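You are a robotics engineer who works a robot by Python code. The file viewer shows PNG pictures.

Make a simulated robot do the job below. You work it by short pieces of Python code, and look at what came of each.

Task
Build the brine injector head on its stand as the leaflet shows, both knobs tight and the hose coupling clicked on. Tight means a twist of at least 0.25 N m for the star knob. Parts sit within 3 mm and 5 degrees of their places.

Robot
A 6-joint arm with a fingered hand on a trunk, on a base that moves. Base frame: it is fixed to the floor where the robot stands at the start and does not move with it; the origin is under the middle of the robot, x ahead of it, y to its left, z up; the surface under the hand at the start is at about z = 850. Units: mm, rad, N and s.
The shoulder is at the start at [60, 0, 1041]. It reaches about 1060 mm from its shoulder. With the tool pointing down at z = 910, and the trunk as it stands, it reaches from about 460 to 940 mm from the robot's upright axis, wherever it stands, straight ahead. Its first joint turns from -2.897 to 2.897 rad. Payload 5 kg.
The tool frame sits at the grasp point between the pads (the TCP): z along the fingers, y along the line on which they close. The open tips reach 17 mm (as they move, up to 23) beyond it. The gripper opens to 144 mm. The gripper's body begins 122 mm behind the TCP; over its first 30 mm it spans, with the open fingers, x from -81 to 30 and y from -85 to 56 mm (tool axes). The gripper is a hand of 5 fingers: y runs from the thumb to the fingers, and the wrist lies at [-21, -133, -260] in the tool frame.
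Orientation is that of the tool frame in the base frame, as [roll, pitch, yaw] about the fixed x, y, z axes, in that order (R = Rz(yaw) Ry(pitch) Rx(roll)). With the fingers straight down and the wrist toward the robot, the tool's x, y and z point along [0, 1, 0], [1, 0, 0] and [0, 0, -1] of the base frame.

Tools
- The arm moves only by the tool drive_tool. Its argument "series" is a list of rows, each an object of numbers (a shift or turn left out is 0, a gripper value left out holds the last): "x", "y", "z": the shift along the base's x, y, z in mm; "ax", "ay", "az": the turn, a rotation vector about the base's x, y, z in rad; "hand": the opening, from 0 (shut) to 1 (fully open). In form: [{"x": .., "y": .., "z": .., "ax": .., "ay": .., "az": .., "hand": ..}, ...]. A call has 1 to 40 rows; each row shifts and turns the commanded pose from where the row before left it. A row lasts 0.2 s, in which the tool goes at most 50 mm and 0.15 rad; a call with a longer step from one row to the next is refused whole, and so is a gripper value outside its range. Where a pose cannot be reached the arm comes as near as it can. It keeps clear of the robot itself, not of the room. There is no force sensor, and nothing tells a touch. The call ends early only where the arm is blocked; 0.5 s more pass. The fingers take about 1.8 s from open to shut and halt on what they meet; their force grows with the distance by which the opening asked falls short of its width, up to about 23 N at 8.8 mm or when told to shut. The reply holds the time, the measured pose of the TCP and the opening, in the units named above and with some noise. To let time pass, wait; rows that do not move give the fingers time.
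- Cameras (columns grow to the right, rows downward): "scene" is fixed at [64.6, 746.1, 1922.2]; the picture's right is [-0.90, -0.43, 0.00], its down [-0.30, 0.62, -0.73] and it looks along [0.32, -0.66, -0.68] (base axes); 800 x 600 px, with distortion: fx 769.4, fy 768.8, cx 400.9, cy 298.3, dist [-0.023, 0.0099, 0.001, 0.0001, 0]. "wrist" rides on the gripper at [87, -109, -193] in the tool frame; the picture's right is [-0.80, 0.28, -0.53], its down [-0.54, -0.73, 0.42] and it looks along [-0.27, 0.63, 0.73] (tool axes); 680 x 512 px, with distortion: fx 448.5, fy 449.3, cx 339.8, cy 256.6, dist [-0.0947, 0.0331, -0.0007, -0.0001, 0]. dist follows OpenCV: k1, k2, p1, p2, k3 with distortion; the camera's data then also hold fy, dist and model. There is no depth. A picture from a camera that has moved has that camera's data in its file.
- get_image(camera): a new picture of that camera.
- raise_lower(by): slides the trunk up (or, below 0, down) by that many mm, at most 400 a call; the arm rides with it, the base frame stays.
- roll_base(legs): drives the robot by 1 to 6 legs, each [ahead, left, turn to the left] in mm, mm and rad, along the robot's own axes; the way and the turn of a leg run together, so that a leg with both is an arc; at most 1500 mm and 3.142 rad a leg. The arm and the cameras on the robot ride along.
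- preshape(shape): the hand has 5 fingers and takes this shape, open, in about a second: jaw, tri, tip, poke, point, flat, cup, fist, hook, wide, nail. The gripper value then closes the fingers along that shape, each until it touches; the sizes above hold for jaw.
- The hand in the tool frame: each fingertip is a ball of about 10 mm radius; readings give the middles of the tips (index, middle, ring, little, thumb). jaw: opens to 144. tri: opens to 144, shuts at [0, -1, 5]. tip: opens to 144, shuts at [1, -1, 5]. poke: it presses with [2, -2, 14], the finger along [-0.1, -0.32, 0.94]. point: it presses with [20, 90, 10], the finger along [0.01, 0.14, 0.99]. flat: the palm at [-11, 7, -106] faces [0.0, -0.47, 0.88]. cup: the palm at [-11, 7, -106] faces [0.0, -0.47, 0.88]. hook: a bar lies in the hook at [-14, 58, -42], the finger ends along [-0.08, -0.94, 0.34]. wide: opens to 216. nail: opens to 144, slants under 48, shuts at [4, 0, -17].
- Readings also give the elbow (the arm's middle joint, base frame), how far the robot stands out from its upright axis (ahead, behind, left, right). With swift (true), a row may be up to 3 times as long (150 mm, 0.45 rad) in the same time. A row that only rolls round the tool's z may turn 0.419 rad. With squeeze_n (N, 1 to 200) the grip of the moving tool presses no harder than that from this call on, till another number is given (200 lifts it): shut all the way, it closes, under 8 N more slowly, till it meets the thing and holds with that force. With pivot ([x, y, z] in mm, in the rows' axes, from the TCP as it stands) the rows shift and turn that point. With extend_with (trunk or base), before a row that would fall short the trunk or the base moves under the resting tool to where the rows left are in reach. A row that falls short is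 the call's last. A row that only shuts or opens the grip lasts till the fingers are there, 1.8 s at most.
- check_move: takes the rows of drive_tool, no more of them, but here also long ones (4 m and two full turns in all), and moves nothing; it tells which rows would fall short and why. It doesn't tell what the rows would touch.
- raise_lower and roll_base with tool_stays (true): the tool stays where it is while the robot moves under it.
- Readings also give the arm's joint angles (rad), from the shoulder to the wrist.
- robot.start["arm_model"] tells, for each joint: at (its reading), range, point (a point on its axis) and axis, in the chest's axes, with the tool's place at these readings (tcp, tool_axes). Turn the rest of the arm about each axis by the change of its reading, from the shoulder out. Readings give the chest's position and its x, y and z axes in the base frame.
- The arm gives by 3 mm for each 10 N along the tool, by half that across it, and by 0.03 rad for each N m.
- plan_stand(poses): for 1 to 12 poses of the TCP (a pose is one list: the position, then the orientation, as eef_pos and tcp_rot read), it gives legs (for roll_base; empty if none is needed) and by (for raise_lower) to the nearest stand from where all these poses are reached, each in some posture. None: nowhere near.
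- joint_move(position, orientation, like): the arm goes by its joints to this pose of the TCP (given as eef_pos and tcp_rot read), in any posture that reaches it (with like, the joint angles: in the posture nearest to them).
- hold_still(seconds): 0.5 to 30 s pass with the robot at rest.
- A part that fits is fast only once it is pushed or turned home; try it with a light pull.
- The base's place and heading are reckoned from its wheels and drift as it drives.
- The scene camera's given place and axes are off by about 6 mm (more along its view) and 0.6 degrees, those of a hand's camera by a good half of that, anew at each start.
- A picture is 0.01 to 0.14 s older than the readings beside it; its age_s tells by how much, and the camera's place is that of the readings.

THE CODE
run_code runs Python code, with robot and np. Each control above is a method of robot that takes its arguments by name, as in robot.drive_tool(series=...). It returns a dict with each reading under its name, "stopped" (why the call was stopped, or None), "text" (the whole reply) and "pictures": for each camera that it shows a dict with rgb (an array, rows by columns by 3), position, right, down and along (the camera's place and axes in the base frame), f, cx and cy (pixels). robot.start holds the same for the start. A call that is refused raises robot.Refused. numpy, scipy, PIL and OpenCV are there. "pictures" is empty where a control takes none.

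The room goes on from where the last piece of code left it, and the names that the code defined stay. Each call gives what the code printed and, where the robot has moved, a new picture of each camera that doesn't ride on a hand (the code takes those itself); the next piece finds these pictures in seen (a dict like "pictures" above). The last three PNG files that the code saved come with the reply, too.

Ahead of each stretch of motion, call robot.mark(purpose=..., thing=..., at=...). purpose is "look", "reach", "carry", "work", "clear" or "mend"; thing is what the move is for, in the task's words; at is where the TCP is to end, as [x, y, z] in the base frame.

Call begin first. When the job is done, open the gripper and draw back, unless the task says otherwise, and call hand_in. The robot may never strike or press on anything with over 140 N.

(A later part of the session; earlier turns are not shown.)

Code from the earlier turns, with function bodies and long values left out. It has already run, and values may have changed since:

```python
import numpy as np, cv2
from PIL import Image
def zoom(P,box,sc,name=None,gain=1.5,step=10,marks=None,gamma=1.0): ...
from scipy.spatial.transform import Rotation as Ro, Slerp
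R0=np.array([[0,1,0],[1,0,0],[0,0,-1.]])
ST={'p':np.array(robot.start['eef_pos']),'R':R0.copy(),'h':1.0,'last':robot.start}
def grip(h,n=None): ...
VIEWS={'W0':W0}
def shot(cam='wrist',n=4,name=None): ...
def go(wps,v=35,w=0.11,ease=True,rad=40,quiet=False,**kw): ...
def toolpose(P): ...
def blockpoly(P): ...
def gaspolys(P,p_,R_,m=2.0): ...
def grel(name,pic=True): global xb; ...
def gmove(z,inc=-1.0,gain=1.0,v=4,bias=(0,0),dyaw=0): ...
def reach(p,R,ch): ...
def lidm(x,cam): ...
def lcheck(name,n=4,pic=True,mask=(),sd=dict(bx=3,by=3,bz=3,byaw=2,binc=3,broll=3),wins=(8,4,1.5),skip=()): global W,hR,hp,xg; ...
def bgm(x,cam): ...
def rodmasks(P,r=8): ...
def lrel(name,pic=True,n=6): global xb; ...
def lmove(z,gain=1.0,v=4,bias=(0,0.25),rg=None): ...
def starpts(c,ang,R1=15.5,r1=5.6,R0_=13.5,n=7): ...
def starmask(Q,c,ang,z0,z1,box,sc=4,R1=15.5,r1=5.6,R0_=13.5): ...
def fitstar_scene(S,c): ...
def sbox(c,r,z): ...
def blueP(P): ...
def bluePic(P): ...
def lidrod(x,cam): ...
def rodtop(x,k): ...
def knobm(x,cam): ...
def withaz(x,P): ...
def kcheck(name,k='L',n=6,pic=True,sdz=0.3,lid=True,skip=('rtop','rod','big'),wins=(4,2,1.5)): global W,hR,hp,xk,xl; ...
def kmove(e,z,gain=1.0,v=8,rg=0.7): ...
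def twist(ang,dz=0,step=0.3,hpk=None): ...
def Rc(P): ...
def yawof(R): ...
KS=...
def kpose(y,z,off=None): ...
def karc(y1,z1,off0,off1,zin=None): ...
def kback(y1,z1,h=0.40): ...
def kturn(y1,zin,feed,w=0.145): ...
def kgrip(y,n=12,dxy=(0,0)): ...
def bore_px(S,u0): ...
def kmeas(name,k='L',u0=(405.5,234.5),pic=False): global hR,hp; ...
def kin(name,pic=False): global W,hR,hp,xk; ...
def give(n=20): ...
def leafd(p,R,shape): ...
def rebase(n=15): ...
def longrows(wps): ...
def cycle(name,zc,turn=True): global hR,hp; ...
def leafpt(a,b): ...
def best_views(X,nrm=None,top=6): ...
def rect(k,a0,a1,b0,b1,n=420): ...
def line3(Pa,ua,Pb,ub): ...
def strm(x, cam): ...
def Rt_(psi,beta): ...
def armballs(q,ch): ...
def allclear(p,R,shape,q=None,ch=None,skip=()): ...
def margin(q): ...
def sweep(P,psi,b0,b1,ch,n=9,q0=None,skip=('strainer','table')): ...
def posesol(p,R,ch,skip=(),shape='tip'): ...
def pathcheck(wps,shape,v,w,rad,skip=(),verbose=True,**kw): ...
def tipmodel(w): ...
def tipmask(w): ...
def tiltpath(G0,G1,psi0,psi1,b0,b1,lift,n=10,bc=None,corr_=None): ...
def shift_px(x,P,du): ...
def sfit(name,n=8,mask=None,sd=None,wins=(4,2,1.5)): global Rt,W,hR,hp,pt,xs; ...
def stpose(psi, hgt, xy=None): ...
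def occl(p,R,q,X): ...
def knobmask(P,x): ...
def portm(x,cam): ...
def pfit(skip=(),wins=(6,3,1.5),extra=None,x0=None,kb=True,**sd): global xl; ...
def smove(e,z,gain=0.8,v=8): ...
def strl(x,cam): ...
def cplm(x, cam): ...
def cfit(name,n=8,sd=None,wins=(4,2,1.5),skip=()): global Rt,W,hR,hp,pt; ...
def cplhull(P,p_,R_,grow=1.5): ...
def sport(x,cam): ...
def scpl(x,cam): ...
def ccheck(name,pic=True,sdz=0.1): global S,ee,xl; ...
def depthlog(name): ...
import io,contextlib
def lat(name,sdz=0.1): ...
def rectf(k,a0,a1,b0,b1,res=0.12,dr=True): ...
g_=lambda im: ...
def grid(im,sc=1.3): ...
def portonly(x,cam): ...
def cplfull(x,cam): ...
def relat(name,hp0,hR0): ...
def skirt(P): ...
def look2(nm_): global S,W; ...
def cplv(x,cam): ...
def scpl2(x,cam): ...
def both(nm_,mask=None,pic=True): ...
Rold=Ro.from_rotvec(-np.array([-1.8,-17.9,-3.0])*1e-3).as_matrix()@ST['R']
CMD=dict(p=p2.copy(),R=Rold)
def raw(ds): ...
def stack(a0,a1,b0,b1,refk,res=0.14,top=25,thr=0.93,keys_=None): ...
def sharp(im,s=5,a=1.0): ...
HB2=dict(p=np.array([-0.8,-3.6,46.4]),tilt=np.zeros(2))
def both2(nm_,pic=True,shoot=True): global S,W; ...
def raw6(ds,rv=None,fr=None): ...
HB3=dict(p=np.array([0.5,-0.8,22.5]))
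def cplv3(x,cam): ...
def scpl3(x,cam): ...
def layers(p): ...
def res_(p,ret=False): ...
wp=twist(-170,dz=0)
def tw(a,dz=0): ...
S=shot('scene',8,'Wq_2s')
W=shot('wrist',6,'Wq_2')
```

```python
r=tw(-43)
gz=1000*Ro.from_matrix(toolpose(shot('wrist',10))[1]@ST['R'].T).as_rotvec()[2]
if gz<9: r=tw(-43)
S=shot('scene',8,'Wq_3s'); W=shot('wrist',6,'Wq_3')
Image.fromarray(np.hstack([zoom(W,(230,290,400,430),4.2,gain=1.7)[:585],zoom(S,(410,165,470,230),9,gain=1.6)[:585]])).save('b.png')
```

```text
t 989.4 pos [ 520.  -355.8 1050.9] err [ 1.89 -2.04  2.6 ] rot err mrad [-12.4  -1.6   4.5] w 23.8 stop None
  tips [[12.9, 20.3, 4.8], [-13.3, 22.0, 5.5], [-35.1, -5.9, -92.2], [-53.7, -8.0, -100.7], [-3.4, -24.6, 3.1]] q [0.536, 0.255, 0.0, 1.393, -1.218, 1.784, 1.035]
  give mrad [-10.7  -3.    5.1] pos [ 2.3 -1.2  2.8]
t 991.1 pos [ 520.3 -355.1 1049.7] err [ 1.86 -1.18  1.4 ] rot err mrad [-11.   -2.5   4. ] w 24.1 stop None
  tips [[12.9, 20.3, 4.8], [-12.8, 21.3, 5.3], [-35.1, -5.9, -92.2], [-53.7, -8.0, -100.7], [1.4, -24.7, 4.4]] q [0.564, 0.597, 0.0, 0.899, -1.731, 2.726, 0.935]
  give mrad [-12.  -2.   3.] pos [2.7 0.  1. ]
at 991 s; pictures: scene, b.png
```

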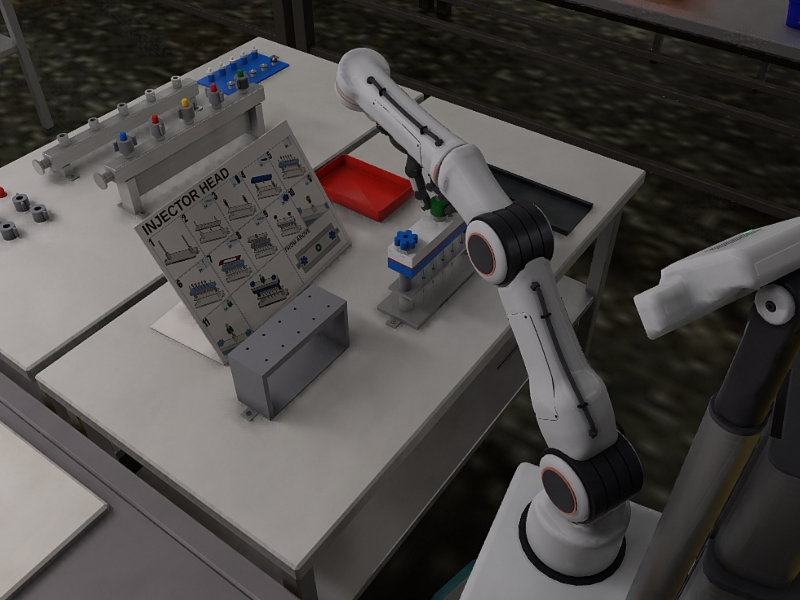

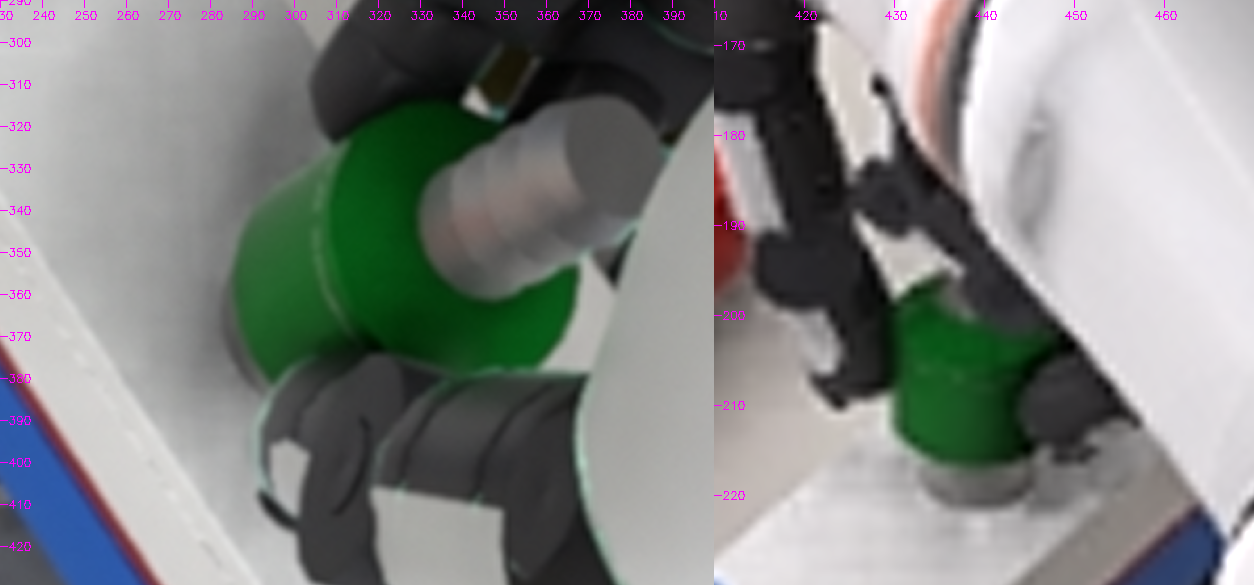

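```python
robot.mark(purpose='work',thing='hose coupling',at=[518.4,-353.9,1057.3])
print(skirt(VIEWS['Wq_3s']))
r=raw([np.array([-0.8,0,-3.0]),np.array([-0.6,0,-3.0])]+[np.zeros(3)]*12)
S=shot('scene',8,'Wq_4s'); print(skirt(S))
r=raw([np.array([0,0,d]) for d in (4,5,3,2,1)])
S=shot('scene',8,'Wq_5s'); W=shot('wrist',6,'Wq_5'); print(skirt(S)); give()
Image.fromarray(np.hstack([zoom(W,(230,290,400,430),4.2,gain=1.7)[:585],zoom(S,(410,165,470,230),9,gain=1.6)[:585]])).save('b.png')
```

```text
(216.8, 436.58)
t 994.0 pos [ 519.8 -355.5 1048.6] err [ 2.76 -1.58  6.3 ] rot err mrad [-12.2  -5.1   4. ] w 25.4 stop None
  tips [[12.9, 20.3, 4.8], [-12.1, 20.3, 5.4], [-35.1, -5.9, -92.2], [-53.7, -8.0, -100.7], [1.4, -24.7, 4.4]] q [0.565, 0.592, 0.0, 0.909, -1.709, 2.704, 0.958]
(216.88, 436.84)
t 995.3 pos [ 519.2 -355.2 1055.8] err [ 2.16 -1.28 -1.5 ] rot err mrad [-2.5  0.4  1. ] w 25.1 stop None
  tips [[13.4, 20.8, 4.8], [-12.6, 20.9, 4.3], [-35.1, -5.9, -92.2], [-53.7, -8.0, -100.7], [1.0, -23.9, 4.4]] q [0.565, 0.607, 0.0, 0.867, -1.805, 2.805, 0.848]
(214.6, 437.09)
  give mrad [-4.6 -0.3  0.6] pos [ 3.3 -0.2 -1.7]
at 995 s; pictures: scene, b.png
```

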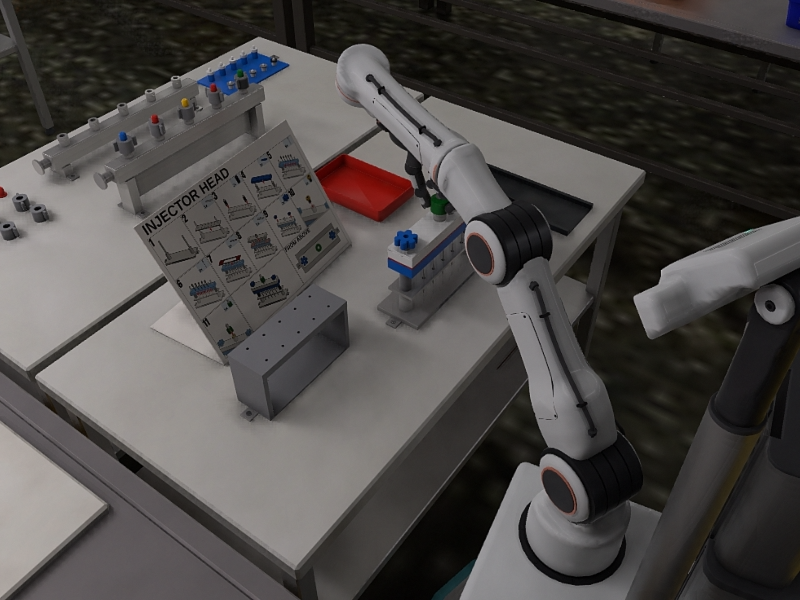

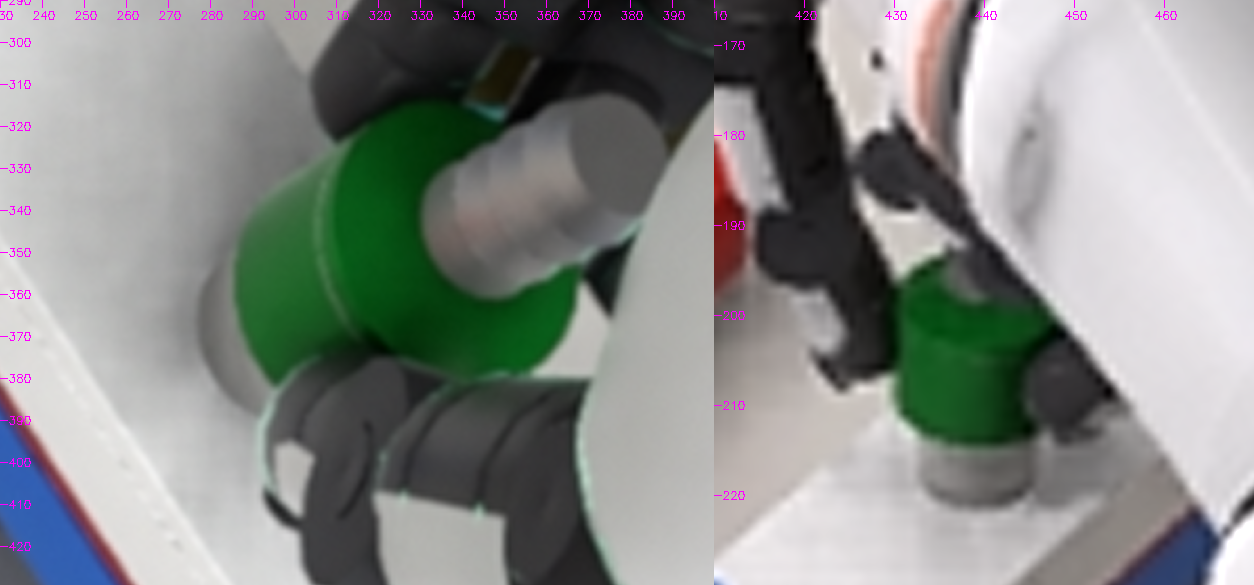

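```python
def skirt2(P):
    im=P['fl'].astype(float); g=(im[:,437:442,1]-0.5*(im[:,437:442,0]+im[:,437:442,2])).mean(1); col=im[:,437:442,0].mean(1)
    rr=np.arange(195,222); k=rr[g[rr]>0.5*np.max(g[rr])].max(); a=col[k-2:k].mean(); b=col[k+1:k+4].max(); i=k-1
    while col[i+1]<(a+b)/2: i+=1
    return float(i+((a+b)/2-col[i])/(col[i+1]-col[i]))
LOG=[]
def stp(dz,nm_):
    buf=io.StringIO()
    with contextlib.redirect_stdout(buf): r=raw([np.array([0,0,dz/2])]*2)
    P=shot('wrist',12,nm_); p_t,R_t=toolpose(P); Sx=shot('scene',8,nm_+'s'); row=skirt2(Sx); h_=13.9+(216.85-row)/0.415
    lag_=p_t[2]-CMD['p'][2]+1.8; LOG.append((CMD['p'][2],lag_,h_)); print(nm_,'cmd %.1f lag %.2f h %.2f h-cmd %.2f'%(CMD['p'][2],lag_,h_,h_-(CMD['p'][2]-1053.0+13.9)),'rot',(1000*Ro.from_matrix(R_t@CMD['R'].T).as_rotvec()).round(1),'xy',(p_t-CMD['p'])[:2].round(1)); return lag_
print(skirt2(VIEWS['Wq_4s']),skirt2(VIEWS['Wq_5s']))
robot.mark(purpose='work',thing='hose coupling',at=[517.0,-353.9,1072.3])
for i in range(6):
    if stp(2.5,'Wq_6%d'%i)<-2.3: break
S=VIEWS['Wq_6%ds'%i]; W=VIEWS['Wq_6%d'%i]
Image.fromarray(np.hstack([zoom(W,(230,290,400,430),4.2,gain=1.7)[:585],zoom(S,(410,165,470,230),9,gain=1.6)[:585]])).save('b.png')
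```

```text
216.84830508474576 214.48299711815562
Wq_60 cmd 1059.8 lag -0.03 h 21.54 h-cmd 0.84 rot [-4.   2.1  0.9] xy [2.3 0.3]
Wq_61 cmd 1062.3 lag -1.45 h 23.20 h-cmd -0.00 rot [-3.9  1.9  1. ] xy [1.2 0.1]
Wq_62 cmd 1064.8 lag -0.47 h 25.07 h-cmd -0.63 rot [-5.3  0.7  1.1] xy [2.4 1. ]
Wq_63 cmd 1067.3 lag -2.44 h 25.31 h-cmd -2.89 rot [-4.3  0.6  1.1] xy [2.  1.6]
at 998 s; pictures: scene, b.png
```

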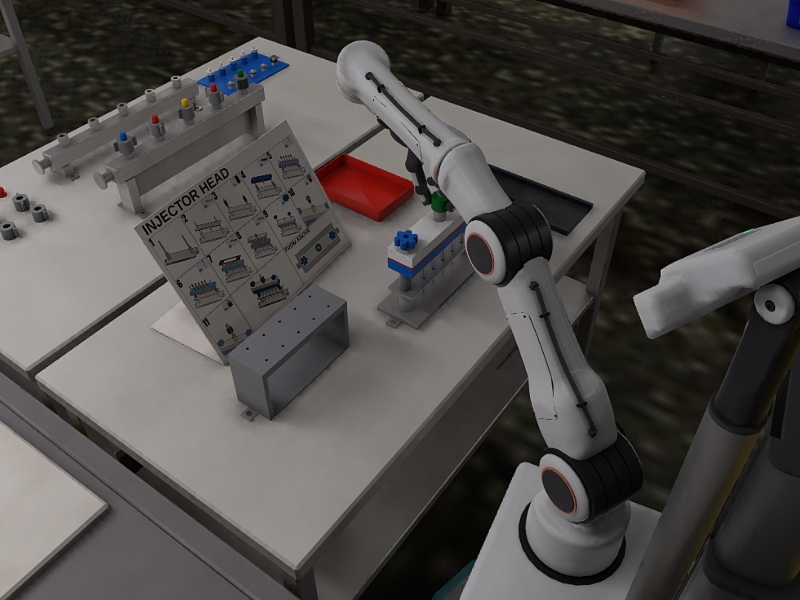

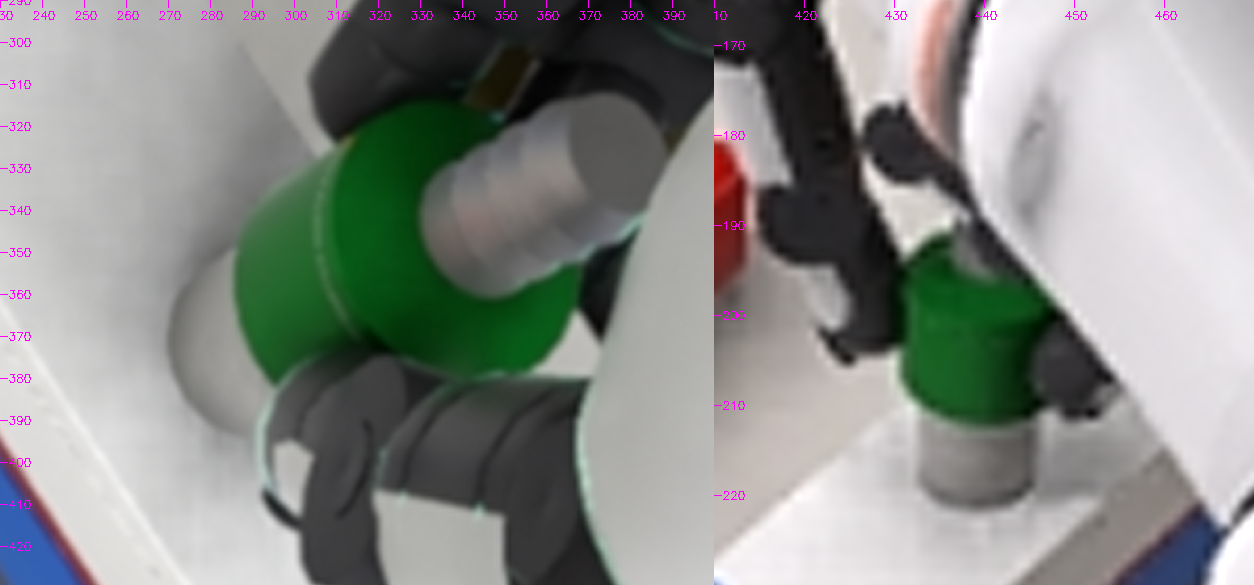

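```python
lag_=stp(2.0,'Wq_64')
S=VIEWS['Wq_64s']; W=VIEWS['Wq_64']
Image.fromarray(np.hstack([zoom(W,(230,290,400,430),4.2,gain=1.7)[:585],zoom(S,(410,165,470,230),9,gain=1.6)[:585]])).save('b.png')
```

```text
Wq_64 cmd 1069.3 lag -3.49 h 27.33 h-cmd -2.87 rot [-3.9  1.6  1. ] xy [1.5 2.2]
at 999 s; pictures: scene, b.png
```

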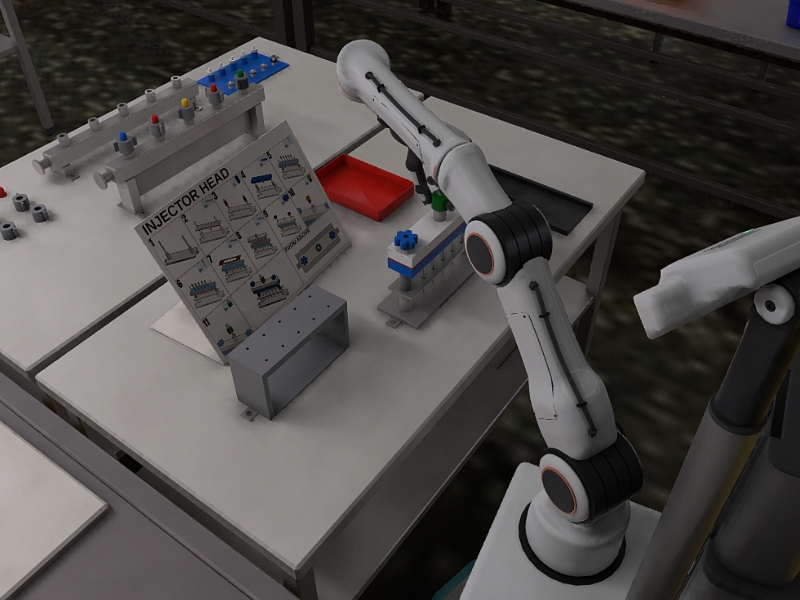

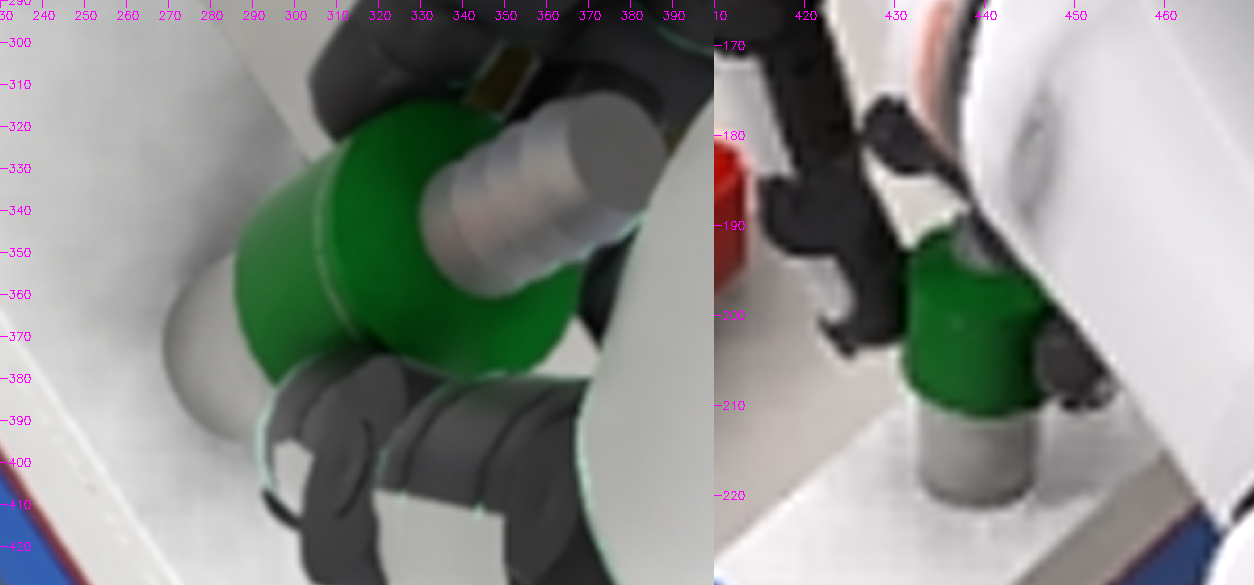

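```python
r=ST['last']; print(r['text'])
```

```text
t: 999.1
eef_pos: [518.4, -355.2, 1065.4]
tcp_rot: [3.132, -0.002, -1.237]
width: 24.9
shape: tri
fingertips: [[13.4, 20.8, 4.8], [-12.6, 20.9, 4.3], [-35.1, -5.9, -92.2], [-53.7, -8.0, -100.7], [1.0, -23.9, 4.4]]
joint angles: [0.565, 0.609, 0.0, 0.845, -1.88, 2.876, 0.766]
elbow: [298.5, -73.2, 1236.2]
joints allow a turn about the tool's z of: [0.0, -3.84]
trunk travel left (down, up): [-376.0, 214.0]
robot x, y, heading: [32.0, 49.2, 0.009]
stands out: [663.0, 319.0, 319.0, 466.0]
chest position: [37.5, 43.8, 969.3]
chest axes: [[0.9999, 0.0115, -0.0011], [-0.0115, 0.9999, 0.0007], [0.0011, -0.0007, 1.0]]
at 999 s; pictures: none, as the robot has not moved
```

```python
robot.mark(purpose='mend',thing='hose coupling',at=[517.0,-354.3,1055.3])
r=raw([np.array([0,0,d]) for d in (-4,-6,-4)])
for a in (60,60,61):
    r=tw(a)
    gz=1000*Ro.from_matrix(toolpose(shot('wrist',10))[1]@ST['R'].T).as_rotvec()[2]
    if gz<-11: print('torque'); break
HB3['p']=np.array([0.8,0.8,21.8]); e,off_,tl_=both3('Wq_7')
```

```text
t 1000.2 pos [ 519.6 -354.1 1053.3] err [ 2.56 -0.18 -2.  ] rot err mrad [-2.8  1.4  1. ] w 24.9 stop None
  tips [[13.4, 20.8, 4.8], [-12.6, 20.9, 4.3], [-35.1, -5.9, -92.2], [-53.7, -8.0, -100.7], [1.0, -23.9, 4.4]] q [0.565, 0.602, 0.0, 0.883, -1.772, 2.772, 0.885]
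t 1002.7 pos [ 517.4 -355.2 1052. ] err [ 0.84 -1.43 -3.3 ] rot err mrad [-3.   1.4 -7.2] w 24.6 stop None
  tips [[12.5, 22.0, 5.3], [-12.8, 19.8, 4.7], [-35.9, -6.0, -93.0], [-53.7, -8.0, -100.7], [5.1, -24.4, 3.9]] q [0.565, 0.14, 0.0, 1.534, -1.084, 1.511, 0.908]
  give mrad [-4.7 -1.8 -5.6] pos [ 0.5  0.5 -2.8]
t 1005.2 pos [ 517.5 -354.4 1054.2] err [ 1.31 -0.3  -1.1 ] rot err mrad [-6.2 -2.9  3.6] w 24.3 stop None
  tips [[13.5, 20.8, 4.8], [-13.1, 20.7, 5.2], [-35.9, -6.0, -93.0], [-53.7, -8.0, -100.7], [0.5, -24.0, 4.1]] q [0.834, -0.012, 0.0, 1.703, -0.152, 0.927, -0.4]
  give mrad [-4.9 -4.5  2.6] pos [ 1.5  0.3 -1.5]
t 1007.7 pos [ 517.5 -356.3 1052.6] err [ 1.2 -1.7 -2.7] rot err mrad [-1.3 -1.8 -1.1] w 23.9 stop None
  tips [[13.7, 20.6, 4.4], [-13.1, 20.7, 5.2], [-35.9, -6.0, -93.0], [-53.7, -8.0, -100.7], [1.0, -23.6, 4.9]] q [1.012, 0.309, 0.0, 1.316, 0.145, 1.669, -1.932]
  give mrad [-1.1 -2.4 -1.8] pos [ 1.  -1.6 -2.8]
Wq_7 wrist [-1.3   0.08 15.68] scene [-0.73  0.56 15.68] joint [-0.79 -0.01 15.17] l [-0.34 -0.46] off [-1.26  0.48] tilt [-0.4  1. ] in hand [ 1.7  0.7 21.6] cmd z 1055.3 give -1.0
at 1008 s; pictures: scene, a.png
```

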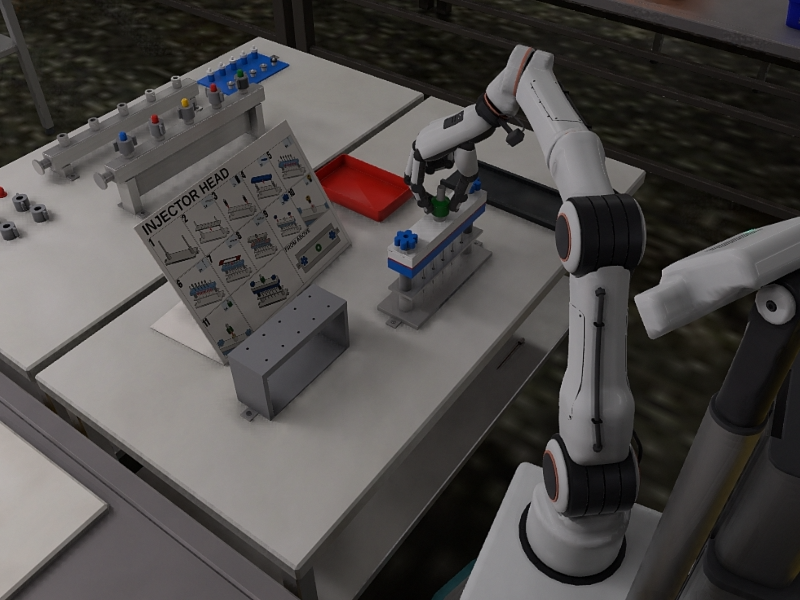

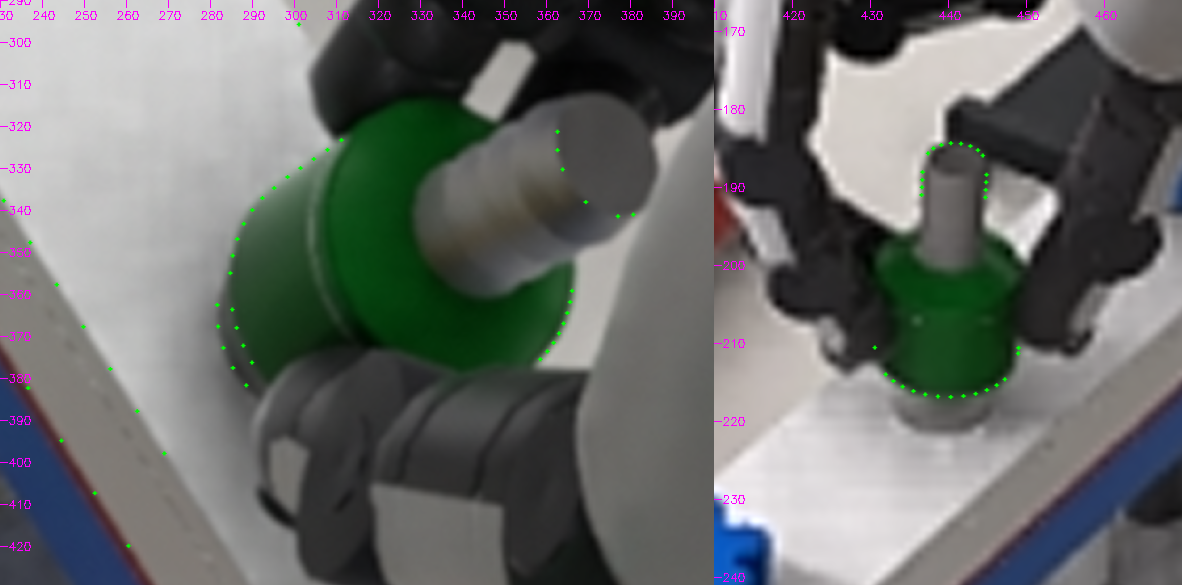

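```python
print([(j.get('range')) for j in robot.start['arm_model']['joints']] if 'joints' in robot.start['arm_model'] else list(robot.start['arm_model'].keys()))
ks_=list(VIEWS.keys()); i0=ks_.index('Wk10') if 'Wk10' in ks_ else 0
for k_ in ks_[i0:ks_.index('Wn0')]:
    P=VIEWS[k_]
    if P['rgb'].shape[1]==800: continue
    p_t,R_t=toolpose(P); print(k_,p_t.round(1),'yaw %.0f'%np.degrees(Ro.from_matrix(R_t@R0.T).as_rotvec()[2]),end=' | ')
```

```text
['at', 'range', 'point', 'axis', 'slides', 'tcp', 'tool_axes']
at 1008 s; pictures: none, as the robot has not moved
```

```python
print(robot.start['arm_model']['range'])
for k_ in ks_:
    P=VIEWS[k_]
    if P['rgb'].shape[1]==800 or not k_.startswith(('Wk','Wl','Wm','Wj')): continue
    p_t,R_t=toolpose(P); print(k_,p_t.round(1),'yaw %.0f'%np.degrees(Ro.from_matrix(R_t@R0.T).as_rotvec()[2]))
```

```text
[[-2.86234, 2.86234], [-1.46608, 2.05949], [0.0, 0.0], [0.03491, 2.56563], [-2.86234, 2.86234], [-2.86234, 2.86234], [-3.00197, 3.00197]]
Wlost [ 517.9 -292.2 1126.8] yaw -10
Wk1 [ 391.6 -322.9  913.3] yaw -13
Wk2 [ 396.9 -320.   876.6] yaw -13
Wk3 [ 396.8 -316.8  848.8] yaw -13
Wk4 [ 396.6 -316.7  848.9] yaw -13
Wk5 [ 395.4 -317.3  867.7] yaw -13
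Wk6 [ 395.4 -317.3  867.5] yaw -13
Wk7 [ 396.8 -317.3  846.2] yaw -14
Wk8 [ 395.9 -317.8  846.4] yaw -14
Wk9 [ 395.9 -318.5  845. ] yaw -14
Wk10 [ 395.3 -316.4  849.4] yaw -14
Wk11 [ 396.  -317.6  879.6] yaw -14
Wk12 [ 519.3 -359.6 1044.1] yaw -9
Wk13 [ 520.7 -358.1 1031.4] yaw -10
Wk14 [ 521.3 -358.3 1020.6] yaw -10
Wk15 [ 521.1 -358.  1012.4] yaw -10
Wk16 [ 521.4 -358.2 1008. ] yaw -10
Wk17 [ 520.  -358.3  999.5] yaw -10
Wk18 [ 521.7 -359.4  991.5] yaw -10
Wk19 [ 521.7 -360.2  991.3] yaw -10
Wl1 [ 603.3 -743.3  977.1] yaw -10
Wl2 [ 612.8 -738.5  885.5] yaw -10
Wl3 [ 610.1 -739.6  880.8] yaw -10
Wl4 [ 609.7 -739.5  905.6] yaw -10
Wl5 [ 519.7 -361.3 1068.7] yaw -10
Wl6 [ 521.2 -359.  1056.1] yaw -11
Wl7 [ 520.8 -359.4 1054.1] yaw -10
Wl8 [ 521.2 -359.3 1044.6] yaw -10
Wl9 [ 521.  -359.7 1033.1] yaw -10
Wl10 [ 520.4 -359.9 1024.7] yaw -10
Wl11 [ 520.1 -361.1 1020.1] yaw -10
Wl12 [ 520.1 -358.2 1010.2] yaw -10
Wm0 [ 521.6 -358.4 1138.3] yaw -10
Wm1 [663.6 172.  932.4] yaw 46
Wm2 [661.6 179.1 874. ] yaw 46
Wm3 [661.6 179.  873.9] yaw 46
Wm4 [662.8 178.2 897.1] yaw 46
Wm5 [ 534.3 -238.6 1092.9] yaw 62
Wm6 [ 542.3 -243.6 1060.9] yaw 62
Wm7 [ 540.9 -243.5 1059.3] yaw 62
Wm8 [ 542.9 -243.5 1058.9] yaw 62
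Wm9 [ 542.5 -245.3 1053.3] yaw 2
Wm10 [ 540.2 -248.5 1051. ] yaw -58
Wm11 [ 536.9 -248.  1046.4] yaw -178
Wm12 [ 536.  -247.2 1044. ] yaw -178
Wm13 [ 539.6 -244.4 1044.6] yaw 66
Wm14 [ 534.7 -247.6 1044. ] yaw -179
Wm15 [ 539.9 -244.8 1044. ] yaw 62
Wm16 [ 540.3 -245.5 1044.3] yaw 62
Wm17 [ 540.4 -246.5 1043.4] yaw 62
Wm18 [ 535.2 -246.6 1043.1] yaw -177
Wm19 [ 538.6 -245.1 1043.2] yaw 64
Wm20 [ 536.3 -247.  1041. ] yaw -177
Wm21 [ 538.1 -244.2 1040.2] yaw 65
Wm22 [ 539.9 -242.8 1040.7] yaw 64
Wm23 [ 535.3 -246.8 1039.7] yaw -176
Wm24 [ 539.6 -245.5 1038.7] yaw 65
Wm25 [ 539.7 -244.3 1039.9] yaw 64
Wm26 [ 537.4 -250.6 1039.5] yaw -55
Wm27 [ 536.9 -250.7 1039.5] yaw -55
Wm28 [ 536.7 -249.6 1039.6] yaw -70
Wm29 [ 536.1 -248.6 1039.3] yaw -84
at 1008 s; pictures: none, as the robot has not moved
```

```python
HB3['p']=np.array([1.5,0.6,21.7])
robot.mark(purpose='mend',thing='hose coupling',at=[517.3,-355.0,1080.3])
r=raw([np.array(d,float) for d in ([0.8,-0.4,3],[0.2,0,9],[0,0,15],[0,0,15],[0,0,8],[0,0,0],[0,0,-7],[0,0,-12],[0,0,-6])])
e,off_,tl_=both3('Wq_8')
```

```text
t 1009.9 pos [ 519.5 -357.9 1078. ] err [ 2.2 -2.9 -2.3] rot err mrad [-0.7 -0.5 -3.1] w 24.3 stop None
  tips [[13.7, 20.6, 4.4], [-13.1, 20.7, 5.2], [-35.9, -6.0, -93.0], [-53.7, -8.0, -100.7], [1.0, -24.8, 4.0]] q [1.011, 0.319, 0.0, 1.239, 0.108, 1.738, -1.92]
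Wq_8 wrist [-0.71 -0.83 41.58] scene [ 0.15 -0.33 41.58] joint [-0.03 -0.95 40.98] l [-1.02  0.01] off [-0.32 -0.55] tilt [-1.   1.1] in hand [ 1.5  0.4 21.4] cmd z 1080.3 give -0.2
at 1010 s; pictures: scene, a.png
```

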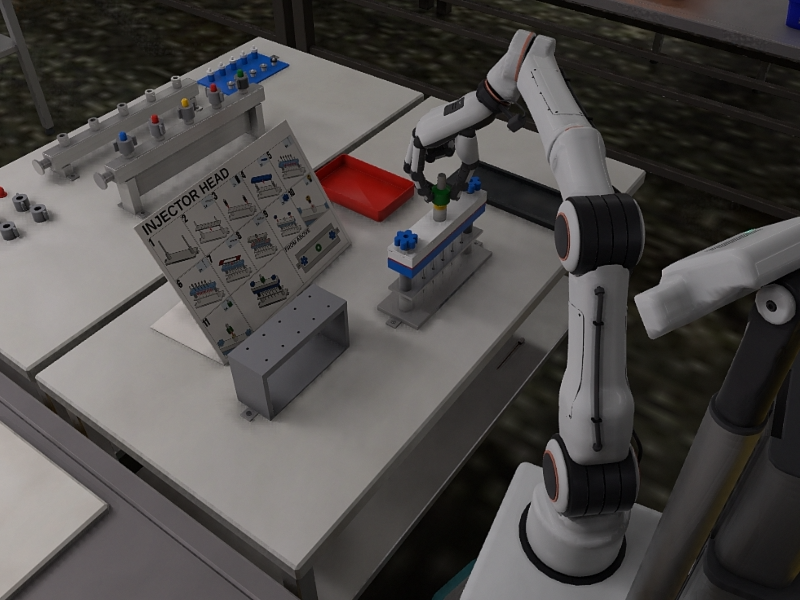

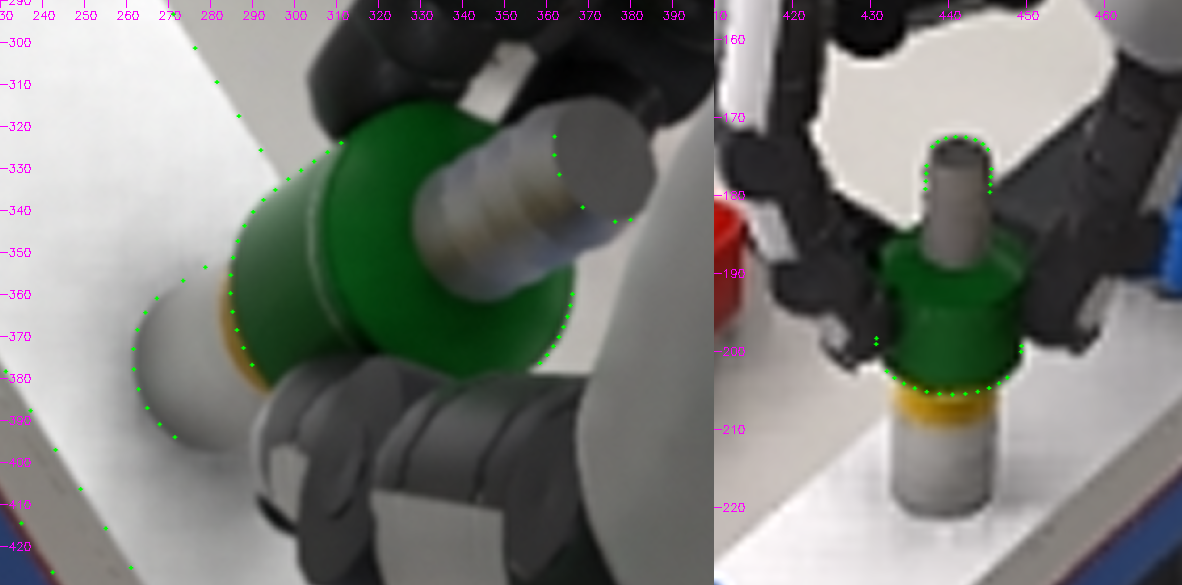

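```python
robot.mark(purpose='carry',thing='hose coupling',at=[517.5,-354.6,1053.0])
r=raw([np.array(d,float) for d in ([0.2,0.4,-2],[0,0,-1.5],[0,0,-0.6],[0,0,-0.4],[0,0,-0.5],[0,0,-2],[0,0,-3],[0,0,-2],[0,0,-0.8],[0,0,-0.5],[0,0,-0.3])])
e,off_,tl_=both3('Wq_9')
```

```text
t 1012.4 pos [ 518.3 -356.9 1064.2] err [ 0.8 -2.3 -2.5] rot err mrad [-2.6 -1.2 -3.1] w 24.0 stop None
  tips [[13.7, 20.6, 4.4], [-13.1, 20.7, 5.2], [-35.9, -6.0, -93.0], [-53.7, -8.0, -100.7], [1.0, -24.8, 4.0]] q [1.011, 0.312, 0.0, 1.279, 0.126, 1.702, -1.923]
Wq_9 wrist [-0.66 -0.47 28.11] scene [-0.05 -0.42 28.11] joint [-0.3  -0.53 27.9 ] l [-0.66 -0.21] off [-0.78 -0.02] tilt [-1.2  1. ] in hand [ 1.4  0.6 21.6] cmd z 1066.7 give -0.4
at 1012 s; pictures: scene, a.png
```

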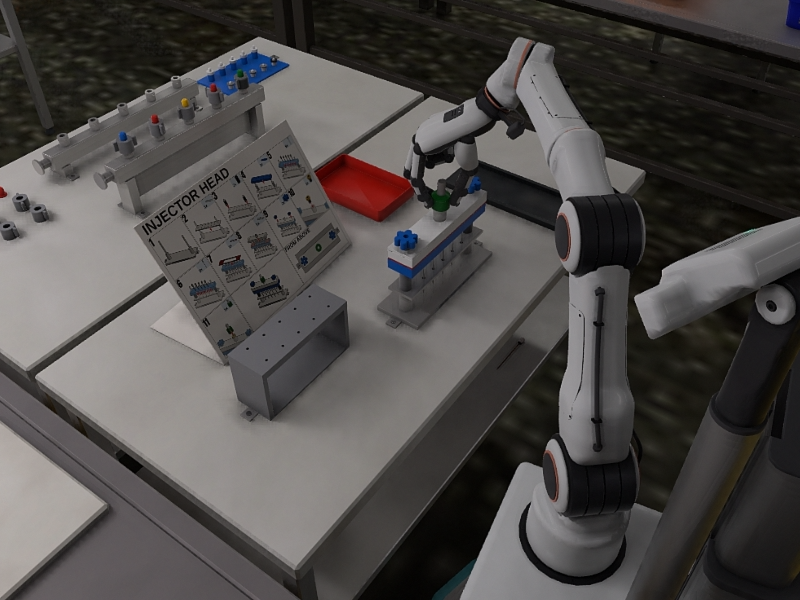

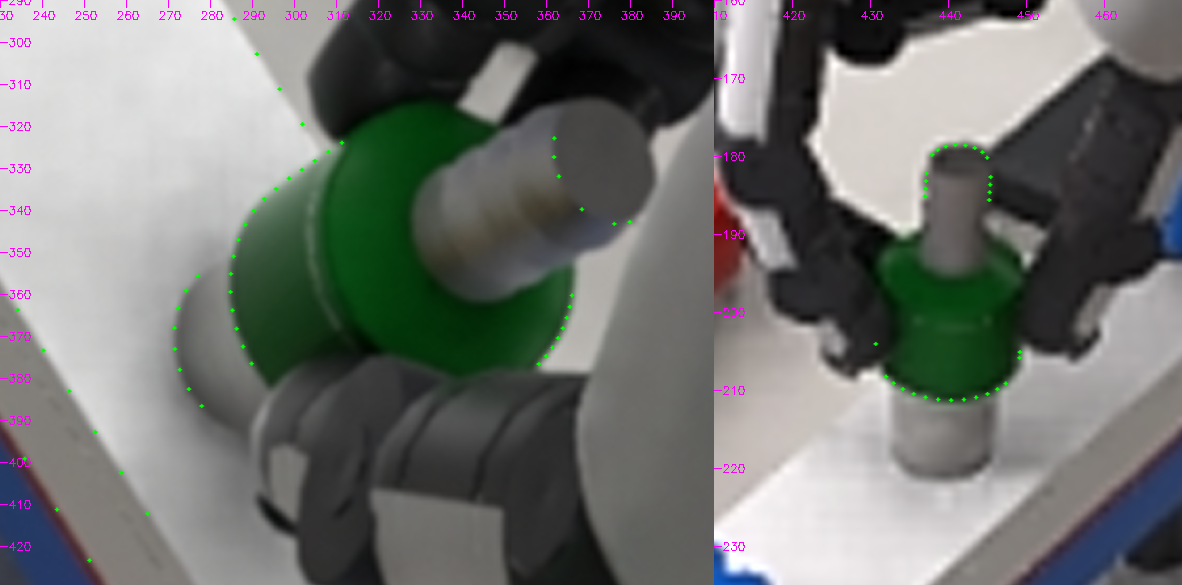

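```python
ds=[np.array(d,float) for d in ([0.5,-0.2,-0.3],[0.5,-0.15,-0.4],[0,0,-0.5],[0,0,-0.8],[0,0,-1.5],[0,0,-2],[0,0,-2],[0,0,-1.5],[0,0,-1.5],[0,0,-1.0],[0,0,-0.8])]
rv=[np.radians([0.45,0.5,0])]*2+[np.zeros(3)]*9
r=raw6(ds,rv); e,off_,tl_=both3('Wq_10')
```

```text
t 1014.9 pos [ 521.4 -355.7 1052.9] err [ 2.9  -0.75 -1.5 ] rot err mrad [-3.7 -0.3 -2.9] w 24.0 stop None
  tips [[13.7, 20.6, 4.4], [-13.1, 20.7, 5.2], [-35.9, -6.0, -93.0], [-53.7, -8.0, -100.7], [1.0, -24.8, 4.0]] q [1.004, 0.328, 0.0, 1.286, 0.122, 1.693, -1.916]
Wq_10 wrist [ 0.55  0.41 15.56] scene [ 1.19  1.08 15.56] joint [ 1.17  0.32 14.91] l [0.57 1.5 ] off [0.76 0.75] tilt [-0.   0.4] in hand [ 1.5  0.4 21.5] cmd z 1054.4 give 0.1
at 1015 s; pictures: scene, a.png
```

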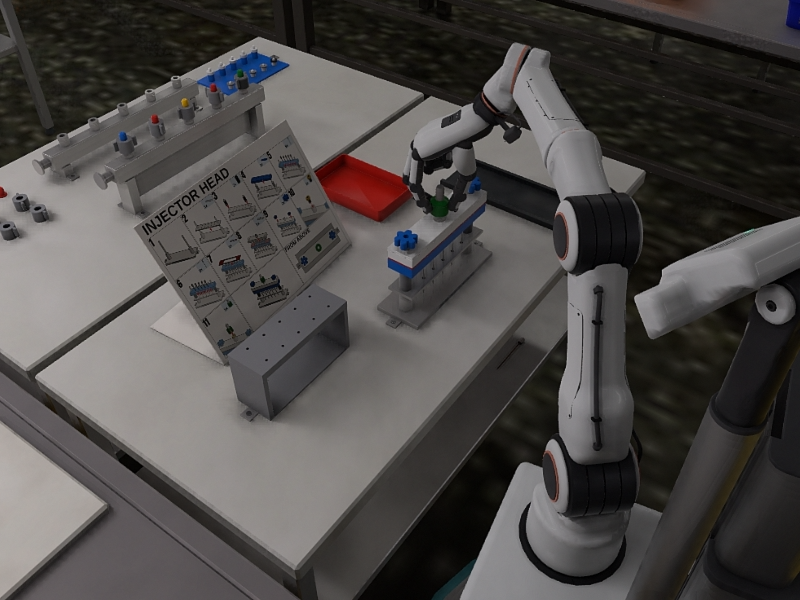

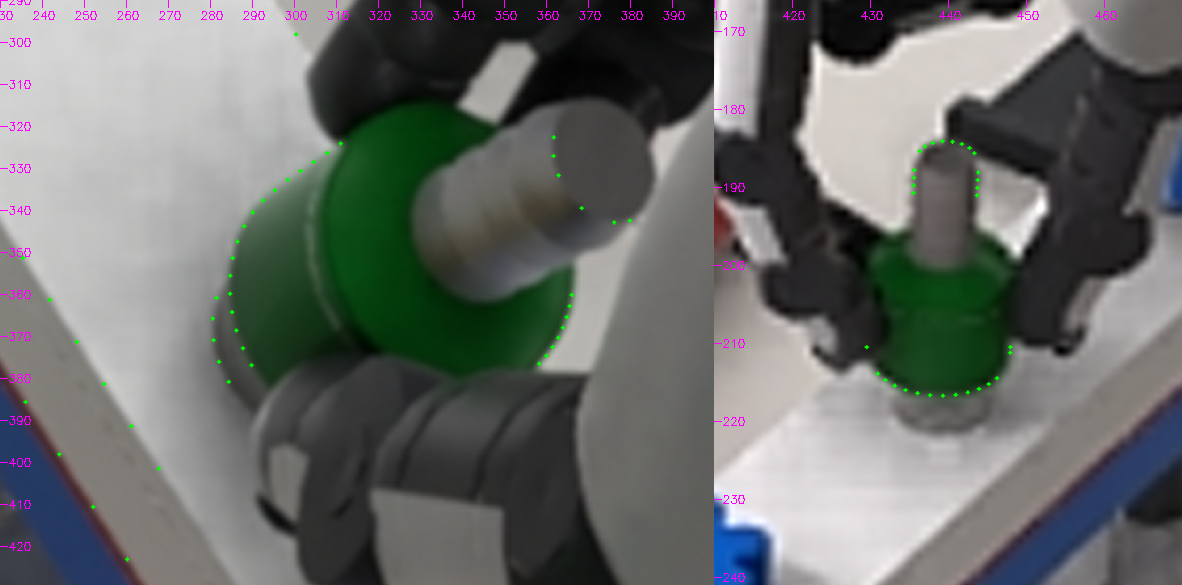

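```python
r=raw([np.array(d,float) for d in ([-0.55,-0.4,-0.2],[0,0,-1.0],[0,0,-3],[0,0,-3])]); e,off_,tl_=both3('Wq_11')
```

```text
t 1016.2 pos [ 519.  -356.6 1050.2] err [ 1.05 -1.25  3.  ] rot err mrad [-2.5 -6.5 -3. ] w 24.2 stop None
  tips [[13.7, 20.6, 4.4], [-13.0, 19.7, 4.5], [-35.9, -6.0, -93.0], [-53.7, -8.0, -100.7], [1.8, -24.1, 3.8]] q [1.009, 0.326, 0.0, 1.295, 0.131, 1.684, -1.922]
Wq_11 wrist [-0.66 -0.63 13.62] scene [-0.13 -0.46 13.62] joint [-0.3  -0.68 13.34] l [-0.81 -0.29] off [-0.81 -0.17] tilt [ 0.4 -0. ] in hand [ 1.4  0.6 21.4] cmd z 1047.2 give 4.7
at 1016 s; pictures: scene, a.png
```

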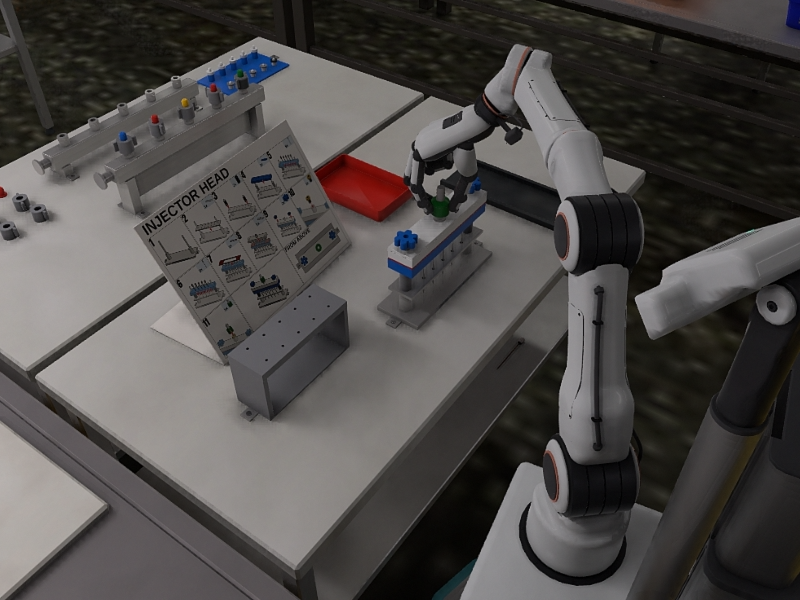

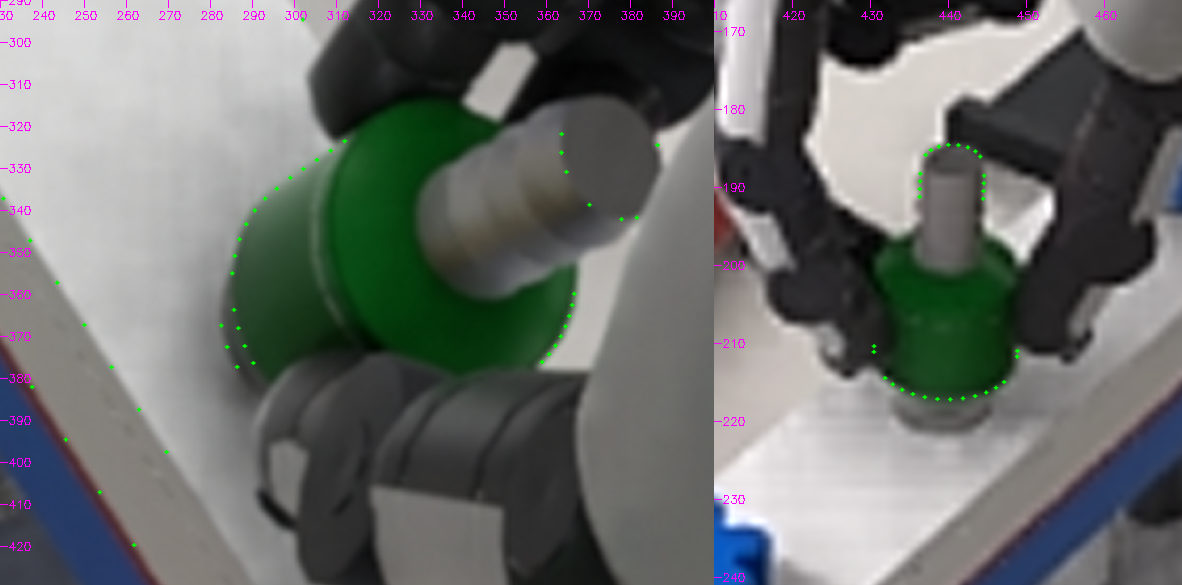

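```python
robot.mark(purpose='reach',thing='hose coupling',at=[519.6,-353.5,1076.0])
r=raw([np.array(d,float) for d in ([0.5,0.3,2.0],[0.3,0.2,2.0])])
r=grip(0.30)
e,off_,tl_=both3('Wq_12')
```

```text
t 1016.9 pos [ 520.3 -357.6 1051.1] err [ 1.55 -2.75 -0.1 ] rot err mrad [-1.4 -3.7 -3. ] w 22.6 stop None
  tips [[13.3, 20.5, 5.6], [-13.0, 19.7, 4.5], [-35.9, -6.0, -93.0], [-53.7, -8.0, -100.7], [0.3, -24.6, 4.2]] q [1.007, 0.328, 0.0, 1.292, 0.127, 1.688, -1.918]
t 1018.4 pos [ 520.2 -357.  1049.9] err [ 1.45 -2.15 -1.3 ] rot err mrad [-2.  -1.8 -2. ] w 42.3 stop None
  tips [[13.4, 31.9, 5.7], [-11.3, 31.4, 3.9], [-35.2, -9.4, -80.5], [-51.6, -10.8, -91.5], [-0.1, -34.2, 4.7]] q [1.005, 0.328, 0.0, 1.295, 0.127, 1.684, -1.918]
Wq_12 wrist [ 0.85 -0.17 12.35] scene [ 1.32 -1.22 12.35] joint [ 0.69 -0.13 12.95] l [0.11 0.75] off [0.04 0.52] tilt [ 0.7 -0.6] in hand [ 1.4  0.9 21. ] cmd z 1051.2 give -0.9
at 1018 s; pictures: scene, a.png
```

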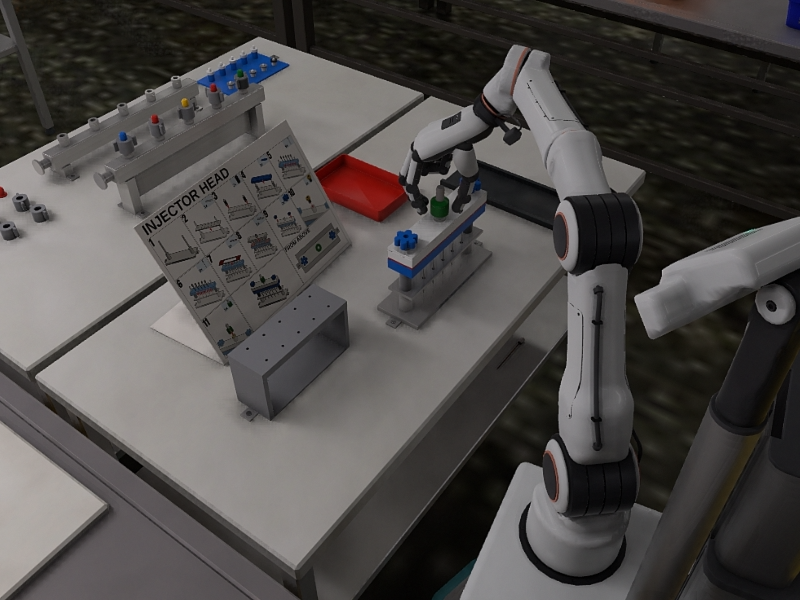

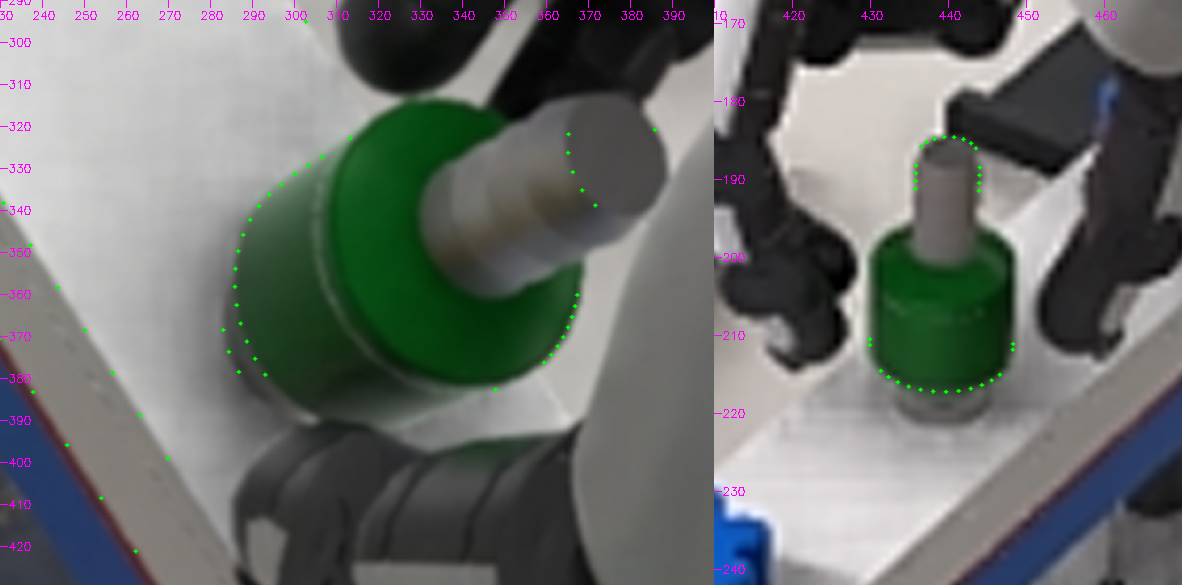

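```python
P=shot('wrist',15); pt,Rt=toolpose(P); axw=pt+Rt@np.array([1.4,0.9,21.0]); errp=pt-CMD['p']; print(axw.round(1),errp.round(1))
Rn=Rold; des=axw+[0,0,42.5]-Rn@np.array([0.2,1.5,5.0]); cmd=des-errp; print(des.round(1),cmd.round(1))
ST['p'],ST['R']=CMD['p'].copy(),CMD['R'].copy()
go([(cmd,Rn)],v=12,w=0.1,rad=0); CMD['p'],CMD['R']=ST['p'].copy(),ST['R'].copy()
r=grip(0.07,200)
HB2.update(p=np.array([0.2,1.0,47.5])); e,off_,tl_=both2('Wq_13')
```

```text
[ 519.6 -354.7 1027.5] [ 0.7 -1.8 -2.7]
[ 518.2 -355.4 1075. ] [ 517.5 -353.6 1077.7]
t 1019.6 pos [ 519.7 -354.9 1078. ] err [ 2.15 -1.3   0.28] rot err mrad [ 2.1  0.6 -3.1] w 42.6 stop None
  tips [[11.8, 32.0, 5.8], [-11.3, 31.4, 3.9], [-34.5, -9.7, -77.9], [-52.1, -10.7, -87.8], [-0.1, -34.2, 4.7]] q [1.009, 0.314, 0.0, 1.246, 0.11, 1.733, -1.918]
t 1020.9 pos [ 519.6 -355.2 1077.9] err [ 2.05 -1.6   0.18] rot err mrad [ 2.1  0.6 -3.1] w 9.4 stop None
  tips [[12.2, 14.8, 6.5], [-11.7, 14.8, 5.0], [-34.5, -8.6, -80.0], [-51.0, -11.8, -88.7], [0.0, -15.3, 4.4]] q [1.009, 0.316, 0.0, 1.246, 0.11, 1.733, -1.918]
Wq_13 wrist [ 0.96  0.21 14.06] scene [ 1.65  0.2  14.06] joint [ 1.32  0.17 13.89] l [0.51 1.59] off [0.86 1.34] tilt [1.8 0.8] in hand [ 0.5  1.3 47.3] cmd z 1077.7 give 0.1
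at 1021 s; pictures: scene, a.png
```

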